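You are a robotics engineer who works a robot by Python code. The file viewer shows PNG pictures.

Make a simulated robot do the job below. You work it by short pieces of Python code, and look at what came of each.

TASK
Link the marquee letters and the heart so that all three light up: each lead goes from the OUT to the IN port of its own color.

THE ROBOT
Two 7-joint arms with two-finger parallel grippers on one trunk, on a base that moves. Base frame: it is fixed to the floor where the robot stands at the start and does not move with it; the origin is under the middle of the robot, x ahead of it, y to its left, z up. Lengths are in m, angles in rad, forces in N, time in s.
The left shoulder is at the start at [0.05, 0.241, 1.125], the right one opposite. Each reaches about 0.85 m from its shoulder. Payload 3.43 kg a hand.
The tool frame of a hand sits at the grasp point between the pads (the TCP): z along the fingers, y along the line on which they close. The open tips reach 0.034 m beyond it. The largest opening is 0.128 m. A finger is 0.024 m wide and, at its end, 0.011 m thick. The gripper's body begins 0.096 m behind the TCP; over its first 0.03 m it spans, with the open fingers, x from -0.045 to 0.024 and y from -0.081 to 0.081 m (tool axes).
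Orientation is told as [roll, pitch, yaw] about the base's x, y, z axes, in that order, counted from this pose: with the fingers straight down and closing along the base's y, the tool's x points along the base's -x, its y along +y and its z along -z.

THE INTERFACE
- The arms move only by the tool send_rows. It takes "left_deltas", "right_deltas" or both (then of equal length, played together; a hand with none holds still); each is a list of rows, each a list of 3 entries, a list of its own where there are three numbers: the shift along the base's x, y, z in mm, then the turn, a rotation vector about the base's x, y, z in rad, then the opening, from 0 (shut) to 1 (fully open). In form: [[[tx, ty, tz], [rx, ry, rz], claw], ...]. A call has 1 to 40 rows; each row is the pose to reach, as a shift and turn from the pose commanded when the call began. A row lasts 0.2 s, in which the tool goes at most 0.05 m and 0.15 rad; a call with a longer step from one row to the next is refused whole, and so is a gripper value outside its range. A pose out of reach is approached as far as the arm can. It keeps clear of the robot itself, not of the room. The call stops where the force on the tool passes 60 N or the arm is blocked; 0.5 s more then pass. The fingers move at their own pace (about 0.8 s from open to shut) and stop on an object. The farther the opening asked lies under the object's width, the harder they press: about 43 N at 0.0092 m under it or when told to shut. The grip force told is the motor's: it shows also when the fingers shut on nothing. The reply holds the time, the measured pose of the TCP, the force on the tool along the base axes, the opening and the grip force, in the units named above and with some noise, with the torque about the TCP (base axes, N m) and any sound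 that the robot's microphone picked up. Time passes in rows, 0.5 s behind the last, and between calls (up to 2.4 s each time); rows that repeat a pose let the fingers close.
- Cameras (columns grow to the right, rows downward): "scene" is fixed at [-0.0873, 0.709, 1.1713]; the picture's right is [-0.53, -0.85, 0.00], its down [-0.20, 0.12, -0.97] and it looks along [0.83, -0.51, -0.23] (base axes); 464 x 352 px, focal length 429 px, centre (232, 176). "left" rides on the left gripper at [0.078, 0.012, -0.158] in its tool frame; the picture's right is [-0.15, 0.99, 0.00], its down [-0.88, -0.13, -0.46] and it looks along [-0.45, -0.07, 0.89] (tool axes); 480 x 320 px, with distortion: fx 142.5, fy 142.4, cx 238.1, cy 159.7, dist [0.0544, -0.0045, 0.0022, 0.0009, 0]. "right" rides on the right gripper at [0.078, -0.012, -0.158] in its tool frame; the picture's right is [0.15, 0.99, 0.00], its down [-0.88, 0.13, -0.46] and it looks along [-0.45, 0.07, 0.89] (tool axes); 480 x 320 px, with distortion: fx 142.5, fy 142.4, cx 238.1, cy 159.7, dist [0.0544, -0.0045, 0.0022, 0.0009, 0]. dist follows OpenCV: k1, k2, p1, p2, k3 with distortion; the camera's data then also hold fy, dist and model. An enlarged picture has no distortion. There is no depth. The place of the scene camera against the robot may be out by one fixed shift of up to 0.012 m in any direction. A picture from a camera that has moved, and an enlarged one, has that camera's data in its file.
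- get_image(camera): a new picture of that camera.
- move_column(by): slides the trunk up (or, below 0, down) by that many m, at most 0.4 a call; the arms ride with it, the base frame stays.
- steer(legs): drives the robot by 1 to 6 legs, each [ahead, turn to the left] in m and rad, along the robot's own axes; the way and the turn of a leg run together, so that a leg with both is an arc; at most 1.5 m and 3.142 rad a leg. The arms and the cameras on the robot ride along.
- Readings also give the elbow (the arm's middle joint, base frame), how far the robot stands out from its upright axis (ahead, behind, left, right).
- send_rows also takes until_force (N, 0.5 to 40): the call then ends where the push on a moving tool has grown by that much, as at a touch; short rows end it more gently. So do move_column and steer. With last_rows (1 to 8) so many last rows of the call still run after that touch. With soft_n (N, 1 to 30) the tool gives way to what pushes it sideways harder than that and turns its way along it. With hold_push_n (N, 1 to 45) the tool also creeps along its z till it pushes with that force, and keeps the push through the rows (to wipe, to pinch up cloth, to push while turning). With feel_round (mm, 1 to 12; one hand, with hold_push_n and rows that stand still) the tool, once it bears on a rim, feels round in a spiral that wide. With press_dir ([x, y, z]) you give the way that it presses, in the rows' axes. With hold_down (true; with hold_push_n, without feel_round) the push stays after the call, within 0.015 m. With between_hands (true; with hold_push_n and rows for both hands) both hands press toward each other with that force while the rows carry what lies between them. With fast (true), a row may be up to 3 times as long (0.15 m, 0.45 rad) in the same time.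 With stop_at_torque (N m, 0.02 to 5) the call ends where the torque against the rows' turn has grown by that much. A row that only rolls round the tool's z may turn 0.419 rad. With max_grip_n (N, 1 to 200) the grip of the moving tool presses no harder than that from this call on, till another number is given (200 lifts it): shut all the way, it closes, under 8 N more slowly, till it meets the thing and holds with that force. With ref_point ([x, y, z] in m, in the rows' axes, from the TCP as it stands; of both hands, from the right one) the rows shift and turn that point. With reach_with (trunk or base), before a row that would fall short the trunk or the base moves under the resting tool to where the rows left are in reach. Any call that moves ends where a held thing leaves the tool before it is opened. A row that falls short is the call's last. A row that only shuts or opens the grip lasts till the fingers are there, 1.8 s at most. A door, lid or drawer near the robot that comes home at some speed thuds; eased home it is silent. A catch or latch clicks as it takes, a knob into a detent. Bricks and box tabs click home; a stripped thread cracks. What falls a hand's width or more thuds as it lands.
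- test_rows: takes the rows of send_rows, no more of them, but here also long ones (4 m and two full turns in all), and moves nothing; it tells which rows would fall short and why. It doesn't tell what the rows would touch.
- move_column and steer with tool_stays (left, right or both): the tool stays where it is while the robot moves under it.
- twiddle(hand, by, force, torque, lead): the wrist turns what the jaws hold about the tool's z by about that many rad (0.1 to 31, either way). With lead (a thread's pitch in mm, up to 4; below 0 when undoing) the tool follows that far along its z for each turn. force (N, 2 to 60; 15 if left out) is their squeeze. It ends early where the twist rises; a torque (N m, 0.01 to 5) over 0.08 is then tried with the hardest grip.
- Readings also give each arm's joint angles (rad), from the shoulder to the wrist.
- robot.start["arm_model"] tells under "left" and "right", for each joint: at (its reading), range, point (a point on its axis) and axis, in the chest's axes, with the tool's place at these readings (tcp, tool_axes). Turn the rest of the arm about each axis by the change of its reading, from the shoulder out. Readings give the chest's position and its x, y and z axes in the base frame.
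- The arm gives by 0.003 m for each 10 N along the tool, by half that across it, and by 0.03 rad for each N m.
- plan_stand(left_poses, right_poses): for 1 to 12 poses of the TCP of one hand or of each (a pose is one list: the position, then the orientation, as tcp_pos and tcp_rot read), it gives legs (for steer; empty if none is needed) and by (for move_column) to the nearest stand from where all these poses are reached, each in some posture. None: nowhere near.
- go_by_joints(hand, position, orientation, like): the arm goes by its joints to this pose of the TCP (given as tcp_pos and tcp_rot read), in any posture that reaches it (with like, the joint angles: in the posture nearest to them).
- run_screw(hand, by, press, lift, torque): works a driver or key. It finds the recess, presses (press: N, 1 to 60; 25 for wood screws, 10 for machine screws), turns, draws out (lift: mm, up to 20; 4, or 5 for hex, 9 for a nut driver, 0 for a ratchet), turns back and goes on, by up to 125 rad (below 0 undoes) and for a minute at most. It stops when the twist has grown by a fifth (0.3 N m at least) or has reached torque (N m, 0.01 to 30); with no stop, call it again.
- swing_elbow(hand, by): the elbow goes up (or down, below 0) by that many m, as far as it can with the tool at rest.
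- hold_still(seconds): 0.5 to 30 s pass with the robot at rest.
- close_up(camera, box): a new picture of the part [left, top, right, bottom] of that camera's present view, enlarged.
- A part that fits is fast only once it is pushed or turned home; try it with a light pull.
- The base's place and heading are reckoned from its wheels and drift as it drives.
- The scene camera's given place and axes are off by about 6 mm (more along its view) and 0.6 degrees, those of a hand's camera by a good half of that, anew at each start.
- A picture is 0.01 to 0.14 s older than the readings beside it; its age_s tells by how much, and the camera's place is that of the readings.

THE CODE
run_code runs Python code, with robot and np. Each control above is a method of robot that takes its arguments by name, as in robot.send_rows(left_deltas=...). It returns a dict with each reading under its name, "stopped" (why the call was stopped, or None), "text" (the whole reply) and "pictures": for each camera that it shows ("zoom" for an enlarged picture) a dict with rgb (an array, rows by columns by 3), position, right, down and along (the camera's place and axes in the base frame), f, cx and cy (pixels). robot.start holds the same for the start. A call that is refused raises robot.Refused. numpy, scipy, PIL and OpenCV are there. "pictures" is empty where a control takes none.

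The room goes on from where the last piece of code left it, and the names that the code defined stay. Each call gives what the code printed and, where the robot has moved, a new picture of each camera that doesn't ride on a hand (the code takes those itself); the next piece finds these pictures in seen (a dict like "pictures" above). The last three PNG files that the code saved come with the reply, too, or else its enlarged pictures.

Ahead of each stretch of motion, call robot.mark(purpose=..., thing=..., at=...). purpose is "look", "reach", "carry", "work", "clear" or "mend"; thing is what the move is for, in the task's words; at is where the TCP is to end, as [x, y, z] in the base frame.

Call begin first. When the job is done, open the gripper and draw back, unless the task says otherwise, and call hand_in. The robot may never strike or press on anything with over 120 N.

Request:
begin()

```text
The code runs in /workdir/runs/start0.
time: 0.0
left_tcp_pos: [0.4599, 0.3419, 1.1165]
left_tcp_rot: [-0.002, 0.002, 0.002]
left_ft_force: [-0.1, 0.2, -1.5]
left_torque: [-0.01, -0.01, 0.01]
left_finger_gap: 0.1279
left_grasp_force: 0.0
left_joint angles: [-0.539, 2.363, 0.738, 1.473, 2.224, -1.656, 0.424]
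left_elbow: [0.1825, 0.4505, 1.3149]
right_tcp_pos: [0.4928, -0.1247, 1.1571]
right_tcp_rot: [-0.001, 0.001, 0.0]
right_ft_force: [-0.6, 0.8, -0.5]
right_torque: [0.0, 0.01, 0.01]
right_finger_gap: 0.1278
right_grasp_force: 0.1
right_joint angles: [2.056, 0.354, -1.466, 1.176, -1.229, 1.983, -2.222]
right_elbow: [0.3106, -0.3319, 1.2657]
trunk travel left (down, up): [-0.296, 0.105]
robot x, y, heading: [-0.0013, -0.0015, 0.004]
stands out: [0.54, 0.28, 0.522, 0.396]
chest position: [0.0001, -0.001, 1.1249]
chest axes: [[1.0, 0.0, 0.0], [0.0, 1.0, 0.0], [0.0, 0.0, 1.0]]
at 0 s; pictures: scene
```

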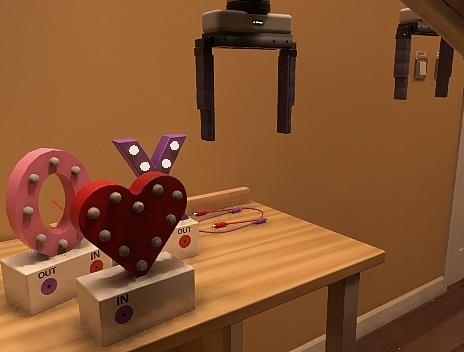

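```python
from PIL import Image
import cv2, json
print({k:(v if k not in('pictures','text') else None) for k,v in robot.start.items()})
def save(p,name,scale=1):
    im=Image.fromarray(np.asarray(p['rgb']).astype(np.uint8))
    if scale!=1: im=im.resize((int(im.width*scale),int(im.height*scale)),Image.LANCZOS)
    im.save(name)
P={}
for c in ['scene','left','right']:
    r=robot.get_image(camera=c)
    P[c]=r['pictures'][c]
    print(c,{k:v for k,v in P[c].items() if k!='rgb'})
    save(P[c],c+'.png',2.5)
```

```text
{'stopped': None, 'text': None, 'time': 0.0, 'left_tcp_pos': [0.4599, 0.3419, 1.1165], 'left_tcp_rot': [-0.002, 0.002, 0.002], 'left_ft_force': [-0.1, 0.2, -1.5], 'left_torque': [-0.01, -0.01, 0.01], 'left_finger_gap': 0.1279, 'left_grasp_force': 0.0, 'left_joint angles': [-0.539, 2.363, 0.738, 1.473, 2.224, -1.656, 0.424], 'left_elbow': [0.1825, 0.4505, 1.3149], 'right_tcp_pos': [0.4928, -0.1247, 1.1571], 'right_tcp_rot': [-0.001, 0.001, 0.0], 'right_ft_force': [-0.6, 0.8, -0.5], 'right_torque': [0.0, 0.01, 0.01], 'right_finger_gap': 0.1278, 'right_grasp_force': 0.1, 'right_joint angles': [2.056, 0.354, -1.466, 1.176, -1.229, 1.983, -2.222], 'right_elbow': [0.3106, -0.3319, 1.2657], 'trunk travel left (down, up)': [-0.296, 0.105], 'robot x, y, heading': [-0.0013, -0.0015, 0.004], 'stands out': [0.54, 0.28, 0.522, 0.396], 'chest position': [0.0001, -0.001, 1.1249], 'chest axes': [[1.0, 0.0, 0.0], [0.0, 1.0, 0.0], [0.0, 0.0, 1.0]], 'pictures': None, 'arm_model': {'left': {'at': [-0.53966, 2.36335, 0.73915, 1.47358, 2.22355, -1.65544, 0.42446], 'range': [[-1.15192, 2.96706], [-0.40143, 2.56563], [-2.56563, 2.56563], [0.03491, 2.51327], [-2.86234, 2.86234], [-2.00713, 2.00713], [-3.00197, 3.00197]], 'point': [[0.05, 0.1768, 0.0], [0.05, 0.2412, 0.0], [0.084, 0.3064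, 0.0568], [0.181, 0.4492, 0.1899], [0.2738, 0.4248, 0.2102], [0.4591, 0.3413, 0.2276], [0.4591, 0.3413, 0.1726]], 'axis': [[0.0, -1.0, 0.0], [0.8579, 0.0, -0.5138], [-0.3659, -0.702, -0.611], [0.3114, 0.5263, -0.7912], [-0.9084, 0.4093, -0.0852], [-0.4108, -0.9117, -0.0005], [-0.0007, -0.0002, 1.0]], 'slides': [False, False, False, False, False, False, False], 'tcp': [0.4593, 0.3413, -0.0084], 'tool_axes': [[-1.0, -0.0011, -0.0007], [-0.0011, 1.0, 0.0002], [0.0007, 0.0002, -1.0]]}, 'right': {'at': [2.05582, 0.35413, -1.46643, 1.1767, -1.22958, 1.98304, -2.22198], 'range': [[-1.15192, 2.96706], [-0.40143, 2.56563], [-2.56563, 2.56563], [0.03491, 2.51327], [-2.86234, 2.86234], [-2.00713, 2.00713], [-3.00197, 3.00197]], 'point': [[0.05, -0.1767, 0.0], [0.05, -0.2411, 0.0], [0.1272, -0.2734, 0.0407], [0.3124, -0.33, 0.1406], [0.3791, -0.2737, 0.1853], [0.4924, -0.1251, 0.2672], [0.4924, -0.1251, 0.2122]], 'axis': [[0.0, -1.0, 0.0], [0.4662, 0.0, -0.8847], [0.8298, -0.3468, 0.4372], [-0.4956, -0.0977, 0.863], [0.5555, 0.7282, 0.4014], [-0.795, 0.6066, -0.0001], [0.0006, 0.0006, -1.0]], 'slides': [False, False, False, False, False, False, False], 'tcp': [0.4925, -0.125, 0.0312], 'tool_axes': [[-1.0, 0.0006, -0.0006], [0.0006, 1.0, 0.0006], [0.0006, 0.0006, -1.0]]}}}
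scene {'position': array([-0.0873,  0.709 ,  1.1713]), 'right': array([-0.5283, -0.8491,  0.    ]), 'down': array([-0.1978,  0.1231, -0.9725]), 'along': array([ 0.8257, -0.5137, -0.233 ]), 'f': 428.9, 'cx': 232.0, 'cy': 176.0, 'age_s': 0.035}
left {'position': array([0.382 , 0.3528, 1.274 ]), 'right': array([ 1.447e-01,  9.895e-01, -7.000e-04]), 'down': array([ 0.8803, -0.1285,  0.4565]), 'along': array([ 0.4516, -0.0666, -0.8897]), 'f': 142.5, 'cx': 238.1, 'cy': 159.7, 'fy': 142.4, 'dist': array([ 0.0544, -0.0045,  0.0022,  0.0009,  0.    ]), 'model': 'radial', 'age_s': 0.037}
right {'position': array([ 0.4152, -0.136 ,  1.3145]), 'right': array([-1.452e-01,  9.894e-01, -2.000e-04]), 'down': array([0.8803, 0.1292, 0.4565]), 'along': array([ 0.4518,  0.066 , -0.8897]), 'f': 142.5, 'cx': 238.1, 'cy': 159.7, 'fy': 142.4, 'dist': array([ 0.0544, -0.0045,  0.0022,  0.0009,  0.    ]), 'model': 'radial', 'age_s': 0.045}
at 0 s; pictures: scene.png, left.png, right.png
```

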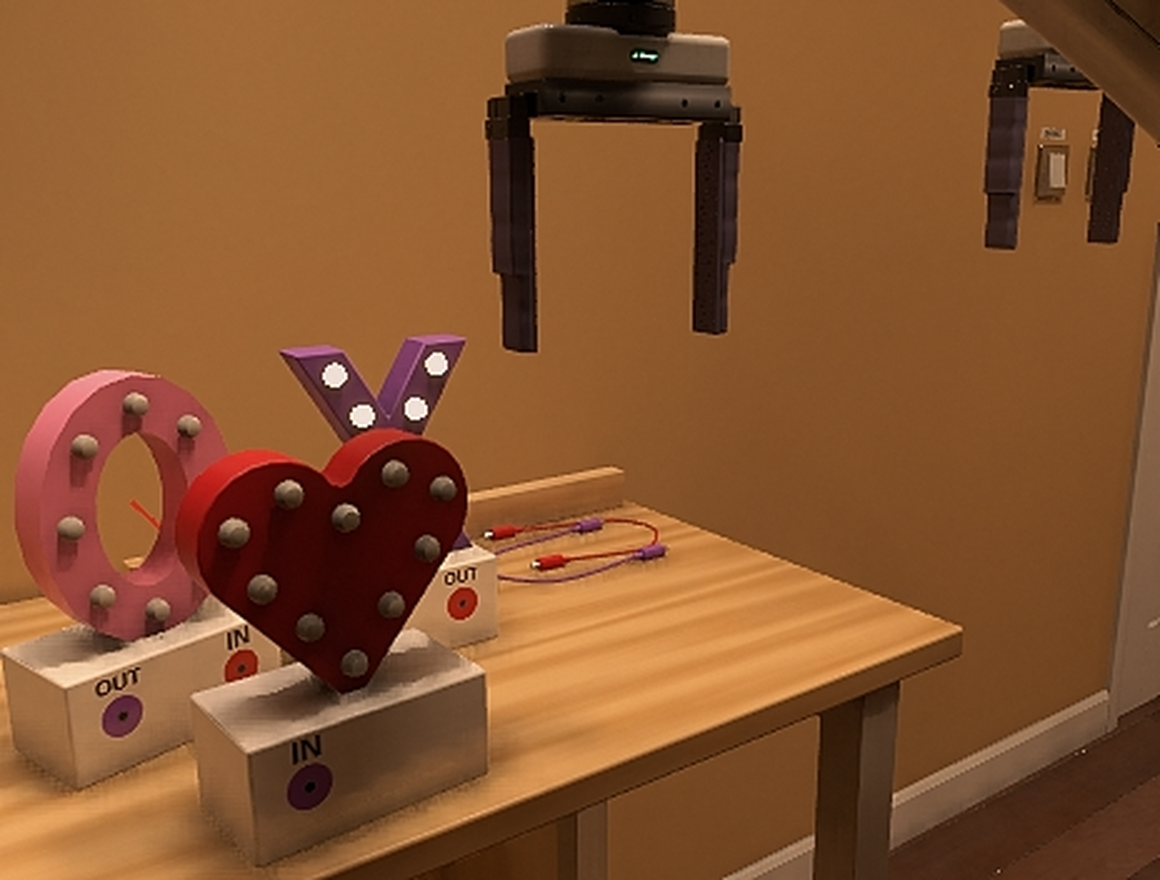

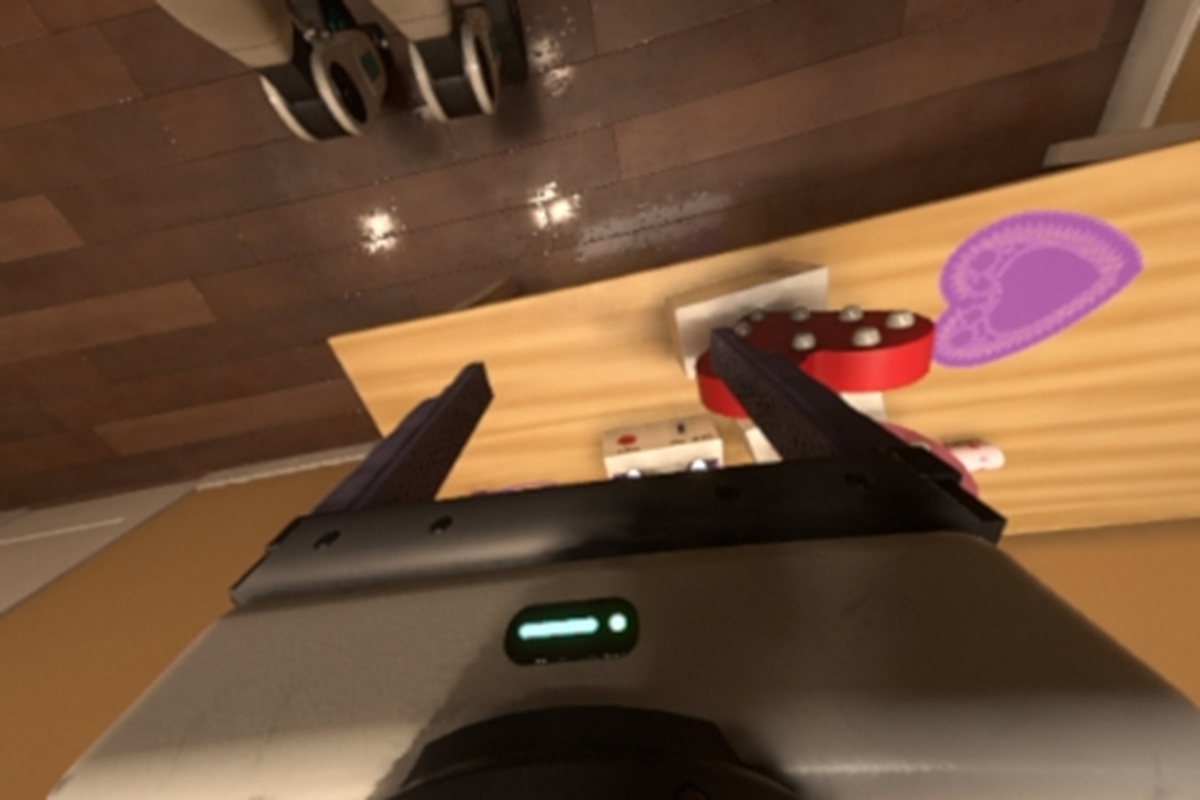

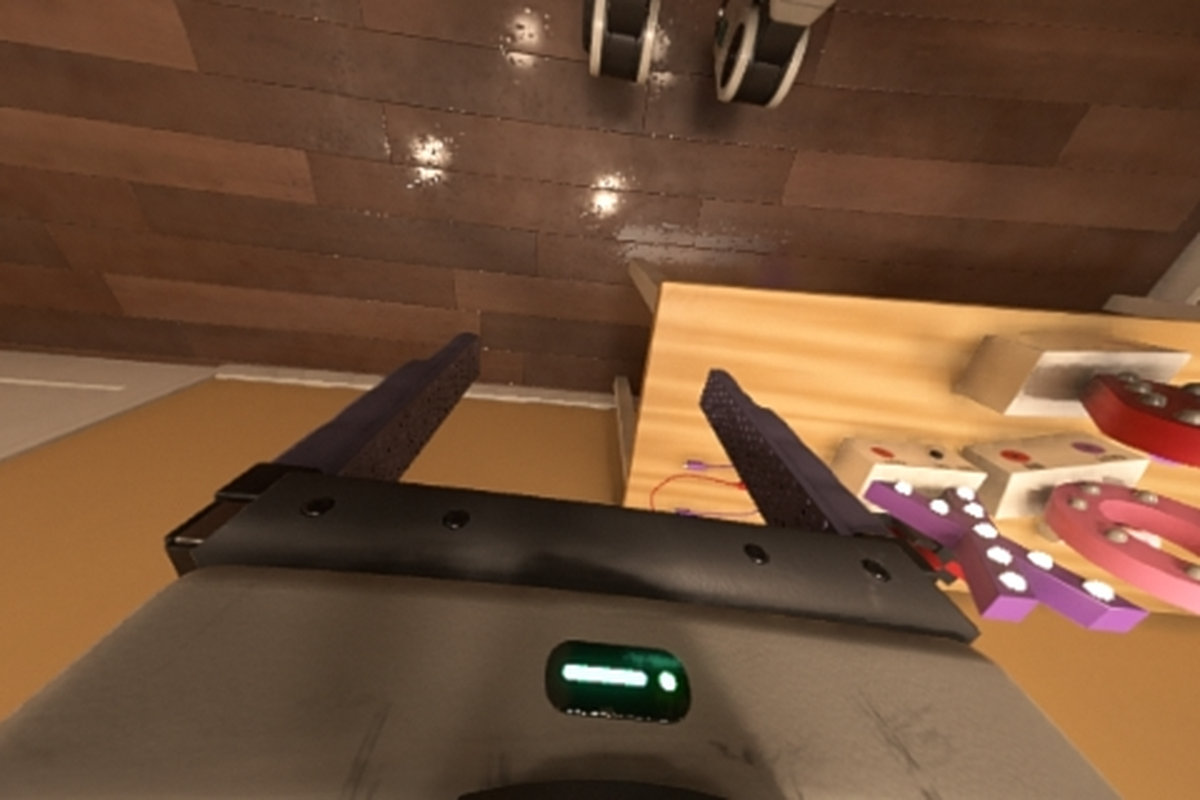

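```python
def zoom(cam,box,name=None):
    r=robot.close_up(camera=cam,box=box)
    p=r['pictures']['zoom']
    if name: save(p,name)
    return p
Z1=zoom('scene',[180,180,280,255],'z1.png')
Z2=zoom('scene',[0,220,200,352],'z2.png')
Z3=zoom('right',[240,150,330,220],'z3.png')
for z in (Z1,Z2,Z3): print(z['rgb'].shape,{k:v for k,v in z.items() if k!='rgb'})
```

```text
(352, 464, 3) {'position': array([-0.0873,  0.709 ,  1.1713]), 'right': array([-0.5283, -0.8491,  0.    ]), 'down': array([-0.1978,  0.1231, -0.9725]), 'along': array([ 0.8257, -0.5137, -0.233 ]), 'f': 1990.0, 'cx': 241.3, 'cy': -16.6, 'age_s': 0.035}
(352, 464, 3) {'position': array([-0.0873,  0.709 ,  1.1713]), 'right': array([-0.5283, -0.8491,  0.    ]), 'down': array([-0.1978,  0.1231, -0.9725]), 'along': array([ 0.8257, -0.5137, -0.233 ]), 'f': 995.0, 'cx': 538.2, 'cy': -56.3, 'age_s': 0.035}
(320, 480, 3) {'position': array([ 0.4152, -0.136 ,  1.3145]), 'right': array([-1.452e-01,  9.894e-01, -2.000e-04]), 'down': array([0.8803, 0.1292, 0.4565]), 'along': array([ 0.4518,  0.066 , -0.8897]), 'f': 658.1, 'cx': 28.1, 'cy': 44.6, 'age_s': 0.045}
at 0 s; pictures: z1.png, z2.png, z3.png
```

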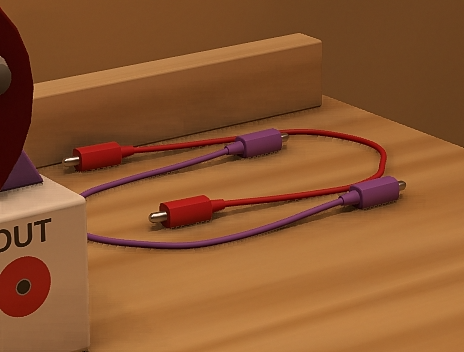

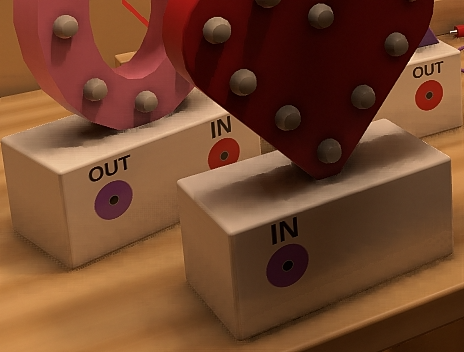

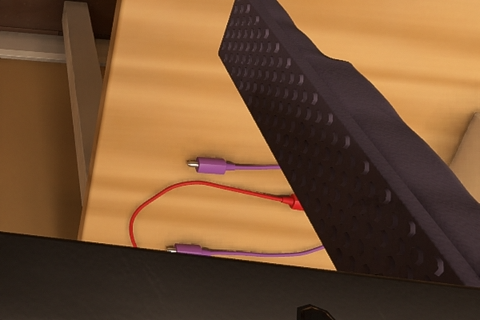

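```python
def zoom(cam,box,name=None,s=2):
    r=robot.close_up(camera=cam,box=box)
    p=r['pictures']['zoom']
    if name: save(p,name,s)
    return p
Z1=zoom('scene',[188,190,272,253],'z1.png')
Z2=zoom('right',[320,115,480,222],'z2.png')
Z3=zoom('left',[220,90,370,190],'z3.png')
for z in (Z1,Z2,Z3): print(z['rgb'].shape,{k:v for k,v in z.items() if k!='rgb'})
```

```text
(352, 464, 3) {'position': array([-0.0873,  0.709 ,  1.1713]), 'right': array([-0.5283, -0.8491,  0.    ]), 'down': array([-0.1978,  0.1231, -0.9725]), 'along': array([ 0.8257, -0.5137, -0.233 ]), 'f': 2369.1, 'cx': 243.0, 'cy': -75.3, 'age_s': 0.035}
(320, 480, 3) {'position': array([ 0.4152, -0.136 ,  1.3145]), 'right': array([-1.452e-01,  9.894e-01, -2.000e-04]), 'down': array([0.8803, 0.1292, 0.4565]), 'along': array([ 0.4518,  0.066 , -0.8897]), 'f': 437.0, 'cx': -217.0, 'cy': 134.5, 'age_s': 0.045}
(320, 480, 3) {'position': array([0.382 , 0.3528, 1.274 ]), 'right': array([ 1.447e-01,  9.895e-01, -7.000e-04]), 'down': array([ 0.8803, -0.1285,  0.4565]), 'along': array([ 0.4516, -0.0666, -0.8897]), 'f': 459.4, 'cx': 65.2, 'cy': 222.5, 'age_s': 0.037}
at 0 s; pictures: z1.png, z2.png, z3.png
```

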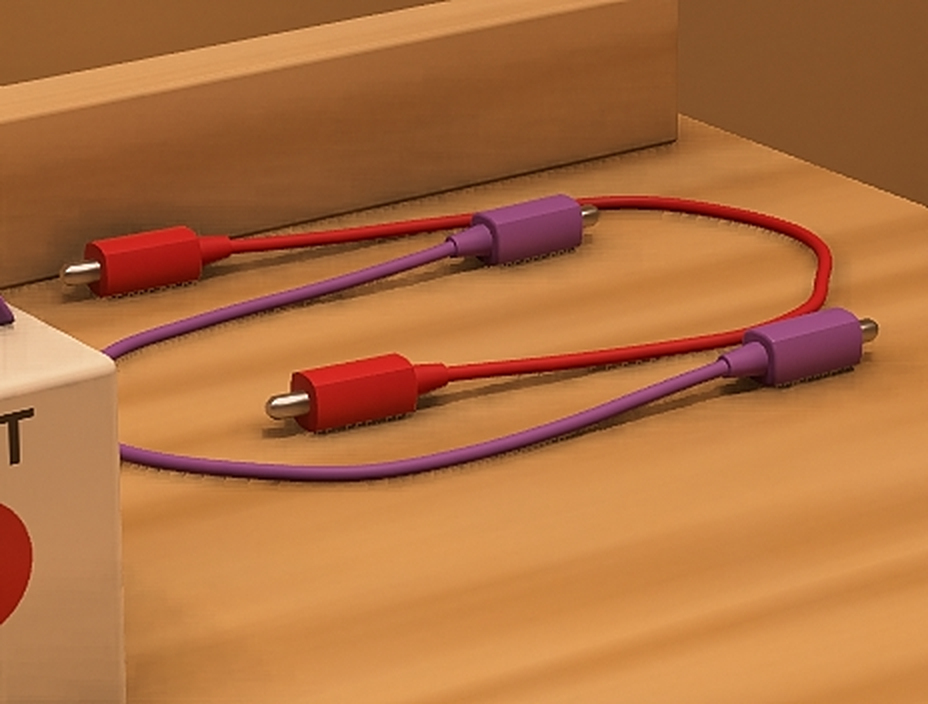

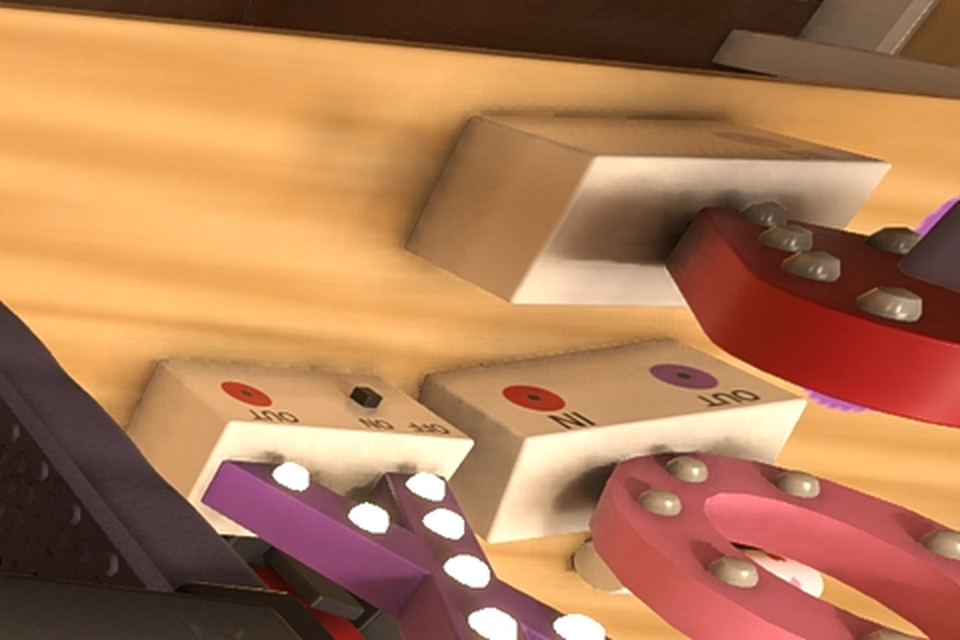

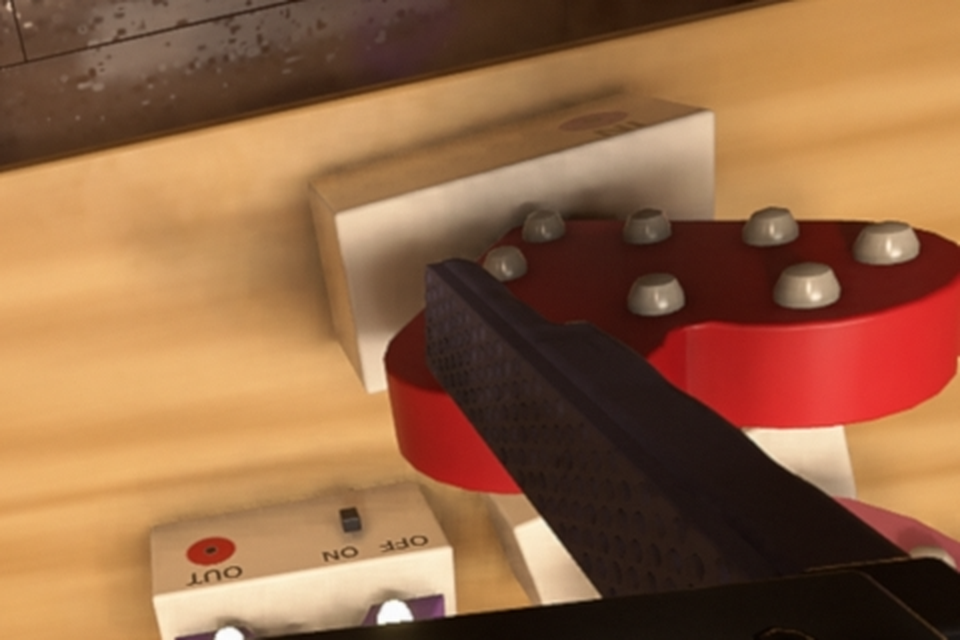

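```python
np.set_printoptions(precision=4,suppress=True,linewidth=160)
def ray(p,u,v,s=1):
    # u,v in saved image of scale s
    u=(u+0.5)/s-0.5; v=(v+0.5)/s-0.5
    if 'dist' in p and p.get('dist') is not None:
        K=np.array([[p['f'],0,p['cx']],[0,p.get('fy',p['f']),p['cy']],[0,0,1]])
        xy=cv2.undistortPoints(np.array([[[u,v]]],dtype=np.float64),K,np.asarray(p['dist'],float))[0,0]
    else:
        xy=[(u-p['cx'])/p['f'],(v-p['cy'])/p['f']]
    d=np.asarray(p['along'])+xy[0]*np.asarray(p['right'])+xy[1]*np.asarray(p['down'])
    return np.asarray(p['position'],float),d/np.linalg.norm(d)
def tri(*rays):
    A=np.zeros((3,3));b=np.zeros(3)
    for o,d in rays:
        M=np.eye(3)-np.outer(d,d);A+=M;b+=M@o
    x=np.linalg.solve(A,b)
    res=[np.linalg.norm(np.cross(x-o,d)) for o,d in rays]
    return x,np.array(res)
def onz(r,z):
    o,d=r; return o+d*(z-o[2])/d[2]
def proj(p,X,s=1):
    X=np.asarray(X,float)-np.asarray(p['position'])
    z=X@np.asarray(p['along']);x=X@np.asarray(p['right'])/z;y=X@np.asarray(p['down'])/z
    if p.get('dist') is not None:
        k1,k2,p1,p2,k3=p['dist'];r2=x*x+y*y;c=1+k1*r2+k2*r2*r2+k3*r2**3
        x,y=x*c+2*p1*x*y+p2*(r2+2*x*x),y*c+p1*(r2+2*y*y)+2*p2*x*y
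    u=p['f']*x+p['cx'];v=p.get('fy',p['f'])*y+p['cy']
    return np.stack([(u+0.5)*s-0.5,(v+0.5)*s-0.5],-1)
S=P['scene'];L=P['left'];R=P['right']
print('table corner',tri(ray(S,961,627,2.5),ray(L,329,339,2.5),ray(R,663,283,2.5)))
print('X out',tri(ray(S,462,603,2.5),ray(Z2,246,393,2),ray(Z3,211,550,2)))
print('O in',tri(ray(S,241,667,2.5),ray(Z2,532,397,2)))
print('O out',tri(ray(S,122,716,2.5),ray(Z2,684,376,2)))
print('H in',tri(ray(S,310,787,2.5),ray(Z3,594,122,2)))
print('H top front right',tri(ray(S,486,670,2.5),ray(Z2,595,156,2),ray(Z3,335,214,2)))
print('H top front left',tri(ray(S,250,741,2.5),ray(Z2,891,164,2),ray(Z3,713,111,2)))
print('H bot front right',tri(ray(S,487,772,2.5),ray(Z2,474,117,2),ray(Z3,309,184,2)))
print('H top back right',tri(ray(S,415,629,2.5),ray(Z2,511,302,2),ray(Z3,367,391,2)))
print('X top front right',tri(ray(S,496,556,2.5),ray(Z2,227,422,2),ray(Z3,154,597,2)))
print('X top front left',tri(ray(Z2,473,440,2),ray(Z3,452,547,2)))
print('O top front left',tri(ray(S,67,688,2.5),ray(Z2,805,402,2)))
print('purple near plug',tri(ray(Z1,805,347,2),ray(R,697,466,2.5)))
print('purple far plug',tri(ray(Z1,530,230,2),ray(R,686,512,2.5)))
```

```text
table corner (array([ 0.4811, -0.0321,  0.7936]), array([0.0036, 0.0025, 0.0028]))
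X out (array([0.6785, 0.354 , 0.8352]), array([0.0055, 0.0055, 0.0016]))
O in (array([0.6548, 0.5412, 0.8351]), array([0.0056, 0.0056]))
O out (array([0.6247, 0.6273, 0.8347]), array([0.0066, 0.0066]))
H in (array([0.4702, 0.5502, 0.8329]), array([0.0032, 0.0032]))
H top front right (array([0.4887, 0.4268, 0.8697]), array([0.0048, 0.0054, 0.0014]))
H top front left (array([0.469 , 0.582 , 0.8735]), array([0.0037, 0.0052, 0.0028]))
H bot front right (array([0.4893, 0.4282, 0.7978]), array([0.0058, 0.0059, 0.0004]))
H top back right (array([0.5765, 0.4384, 0.8691]), array([0.0053, 0.0063, 0.0018]))
X top front right (array([0.6824, 0.3195, 0.8683]), array([0.0052, 0.0053, 0.0022]))
X top front left (array([0.6741, 0.4811, 0.8702]), array([0.0031, 0.0031]))
O top front left (array([0.6156, 0.6586, 0.8681]), array([0.0077, 0.0077]))
purple near plug (array([0.7713, 0.0924, 0.8035]), array([0.0066, 0.0066]))
purple far plug (array([0.8781, 0.1004, 0.8041]), array([0.0063, 0.0063]))
at 0 s; pictures: none, as the robot has not moved
```

```python
Z4=zoom('right',[340,170,480,263],'z1.png')
Z5=zoom('left',[320,60,480,220],'z2.png')
Z6=zoom('scene',[0,125,200,277],'z3.png')
for z in (Z4,Z5,Z6): print(z['rgb'].shape,{k:v for k,v in z.items() if k in('f','cx','cy')})
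for uv in [(329,339),(600,280),(900,210),(1195,141)]: print(onz(ray(L,*uv,2.5),0.796))
for uv in [(663,283),(900,300),(1195,325),(624,503)]: print(onz(ray(R,*uv,2.5),0.796))
for uv in [(1010,533),(1195,520)]: print(onz(ray(L,*uv,2.5),0.796))
```

```text
(320, 480, 3) {'f': 510.0, 'cx': -324.1, 'cy': -30.9}
(320, 480, 3) {'f': 294.2, 'cx': 7.7, 'cy': 199.0}
(352, 464, 3) {'f': 993.2, 'cx': 537.3, 'cy': 118.1}
[ 0.48  -0.027  0.796]
[0.4542 0.3471 0.796 ]
[0.4324 0.6955 0.796 ]
[0.4181 0.9584 0.796 ]
[ 0.4836 -0.0319  0.796 ]
[0.4628 0.2951 0.796 ]
[0.4465 0.6819 0.796 ]
[ 0.8892 -0.0127  0.796 ]
[0.9796 0.9835 0.796 ]
[0.9743 1.2366 0.796 ]
at 0 s; pictures: z1.png, z2.png, z3.png
```

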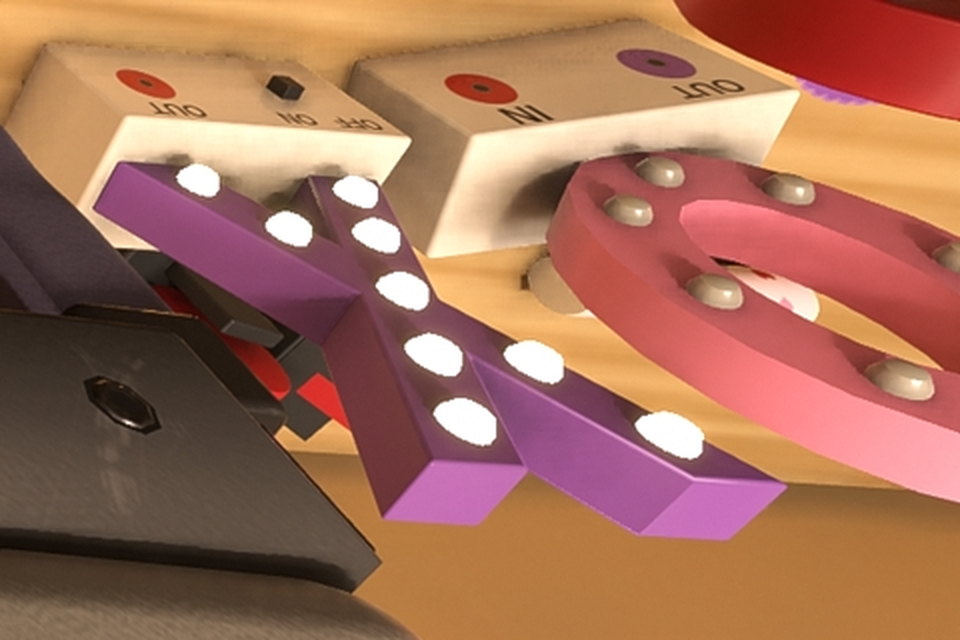

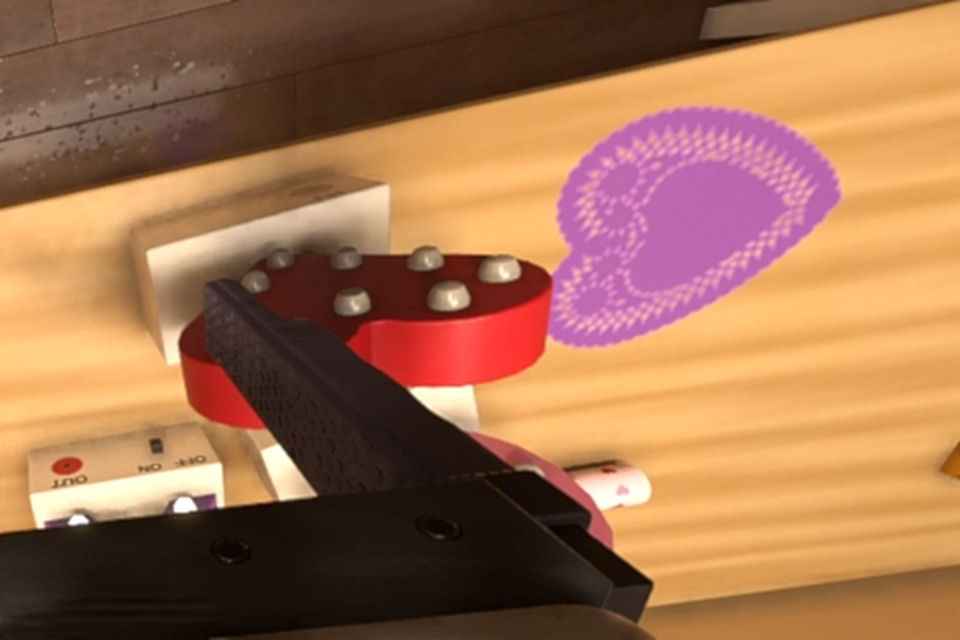

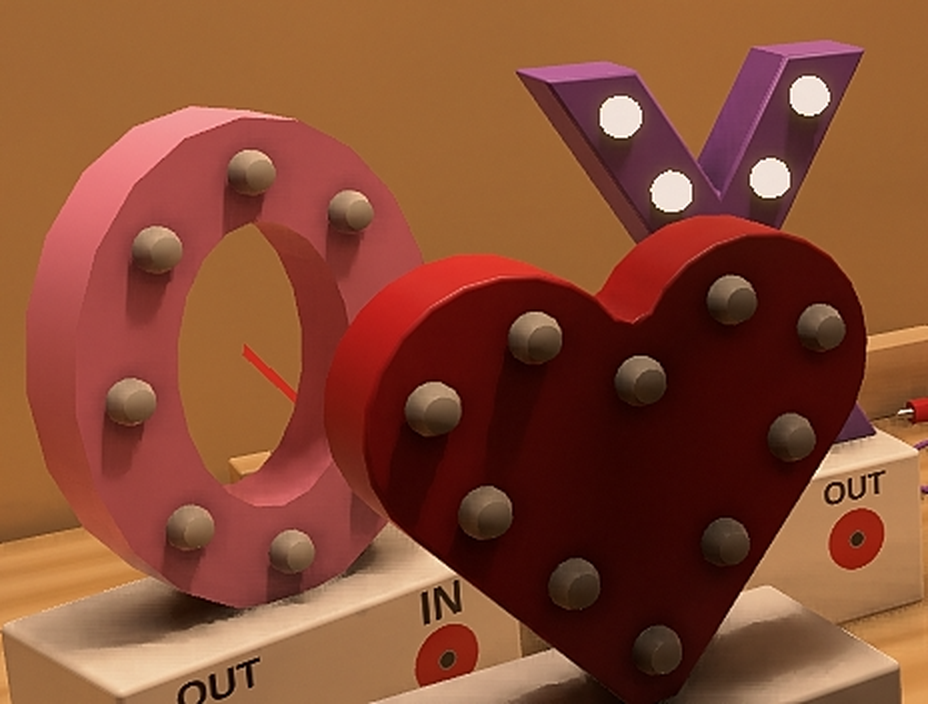

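```python
def zoom_at(cam,X,w=80,pic=None):
    if pic is None: pic=robot.get_image(camera=cam)['pictures'][cam]
    u,v=proj(pic,X)
    H,W=pic['rgb'].shape[:2]
    h=w*H/W
    l=int(round(np.clip(u-w/2,0,W-w)));t=int(round(np.clip(v-h/2,0,H-h-0.5)))
    return robot.close_up(camera=cam,box=[l,t,l+int(w),t+int(round(h))])['pictures']['zoom']
def mosaic(ps,name,cols=3,s=1):
    cw,ch=int(480*s),int(352*s)
    rows=(len(ps)+cols-1)//cols
    im=Image.new('RGB',(cw*cols,ch*rows))
    for i,p in enumerate(ps):
        a=Image.fromarray(np.asarray(p['rgb'] if isinstance(p,dict) else p).astype(np.uint8))
        if s!=1:a=a.resize((int(a.width*s),int(a.height*s)),Image.LANCZOS)
        im.paste(a,((i%cols)*cw,(i//cols)*ch))
    im.save(name)
ports0={'Xo':[0.6785,0.354,0.8352],'Oi':[0.6548,0.5412,0.8351],'Oo':[0.6247,0.6273,0.8347],'Hi':[0.4702,0.5502,0.8329]}
ZS={k:zoom_at('scene',v,78,S) for k,v in ports0.items()}
ZR={k:zoom_at('right',v,80,R) for k,v in ports0.items()}
ZL={k:zoom_at('left',ports0[k],80,L) for k in ('Xo','Hi')}
mosaic(list(ZS.values()),'z1.png',2,1.5)
mosaic(list(ZR.values()),'z2.png',2,1.5)
mosaic(list(ZL.values()),'z3.png',2,1.5)
```

```text
at 0 s; pictures: z1.png, z2.png, z3.png
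```

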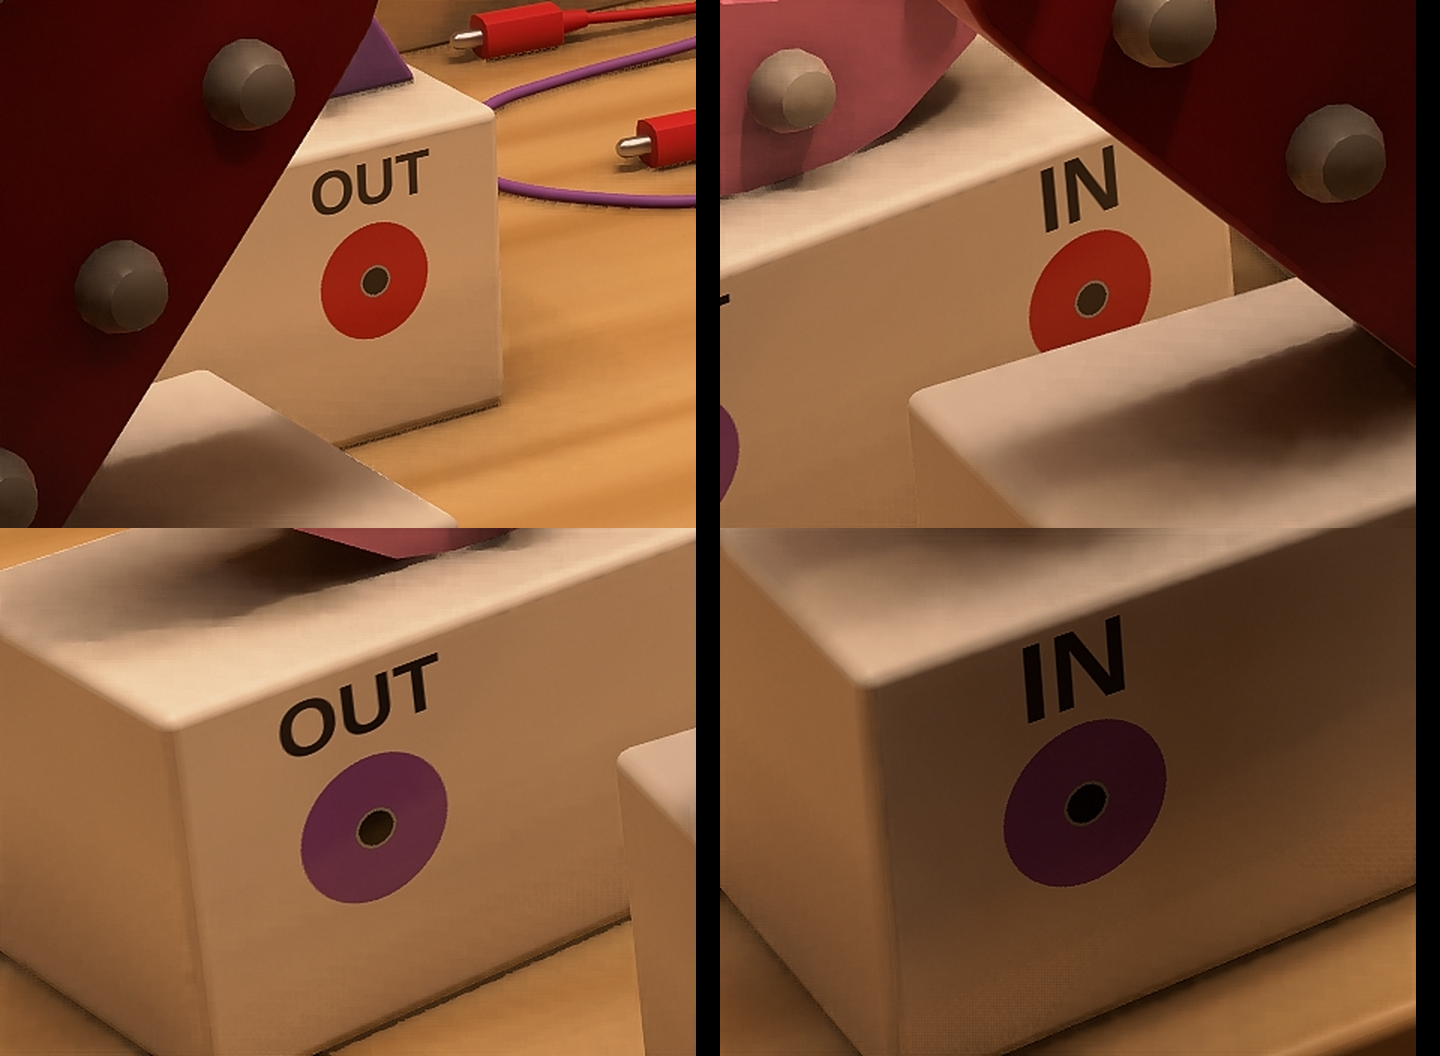

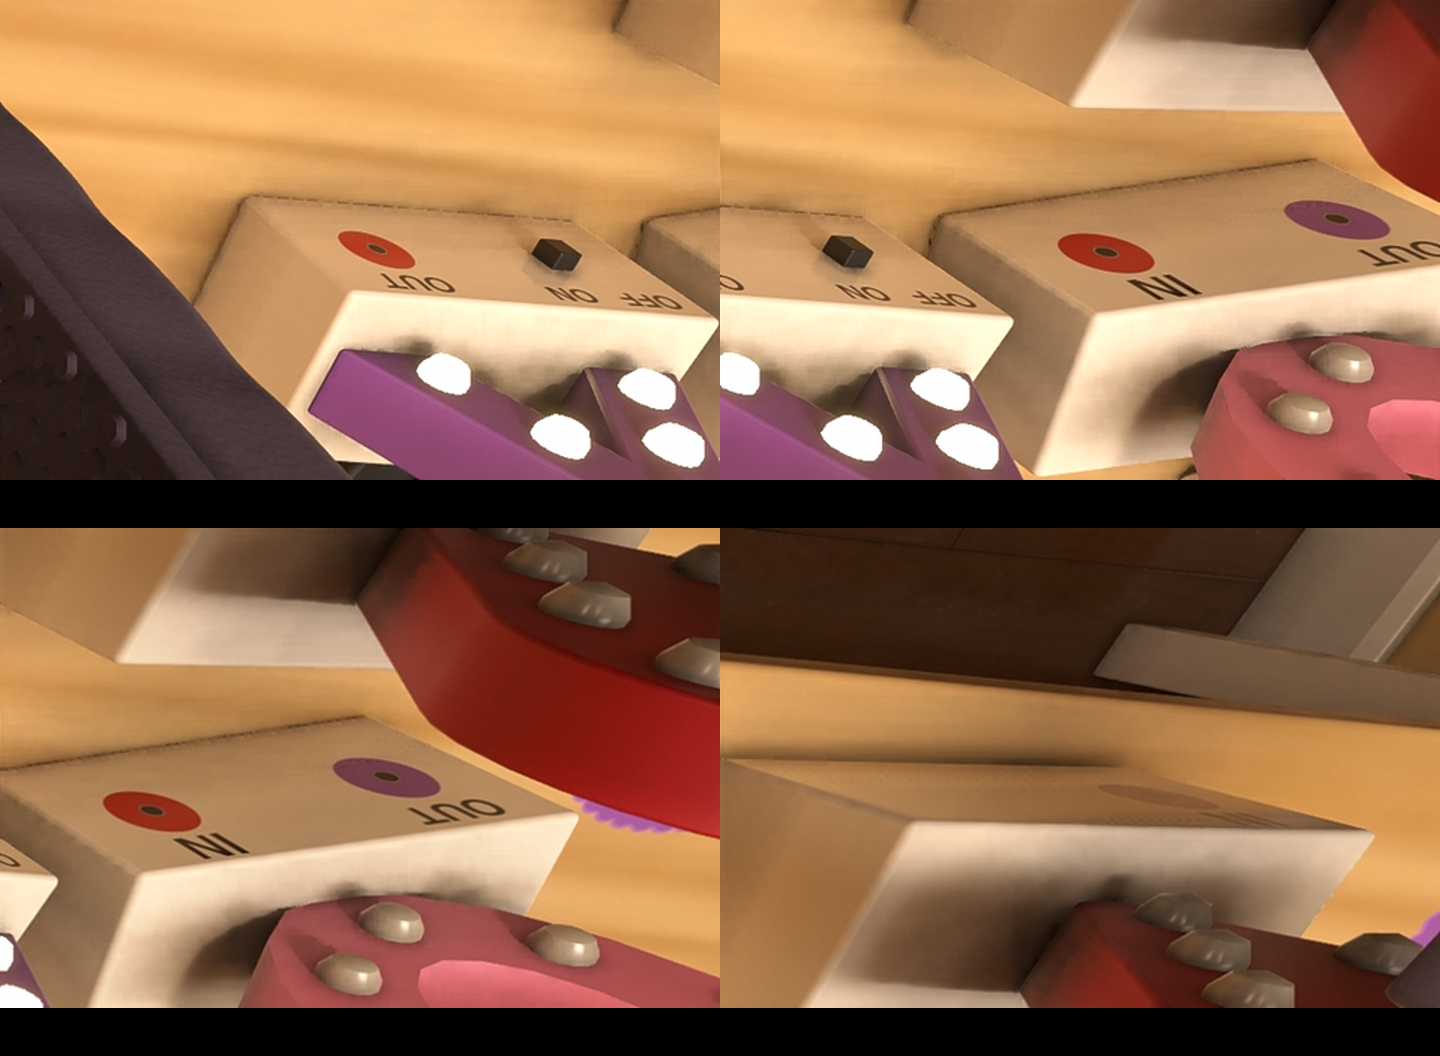

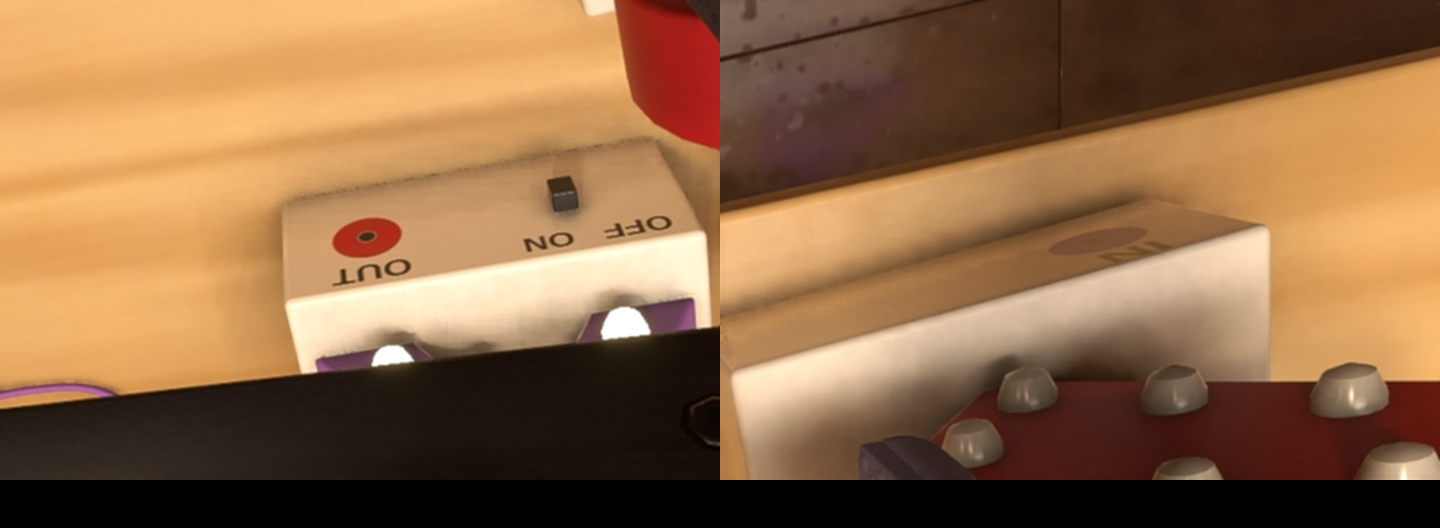

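```python
G1=zoom('scene',[185,75,305,166],'z1.png',2.5)
G2=zoom('scene',[160,0,340,137],'z2.png',2.5)
G3=zoom('scene',[380,45,464,109])
GL1=zoom('left',[160,125,240,178]);GL2=zoom('left',[260,115,340,168])
GR1=zoom('right',[140,115,220,168]);GR2=zoom('right',[250,125,330,178])
mosaic([GL1,GL2,GR1,GR2,G3],'z3.png',2,1.5)
```

```text
at 0 s; pictures: z1.png, z2.png, z3.png
```

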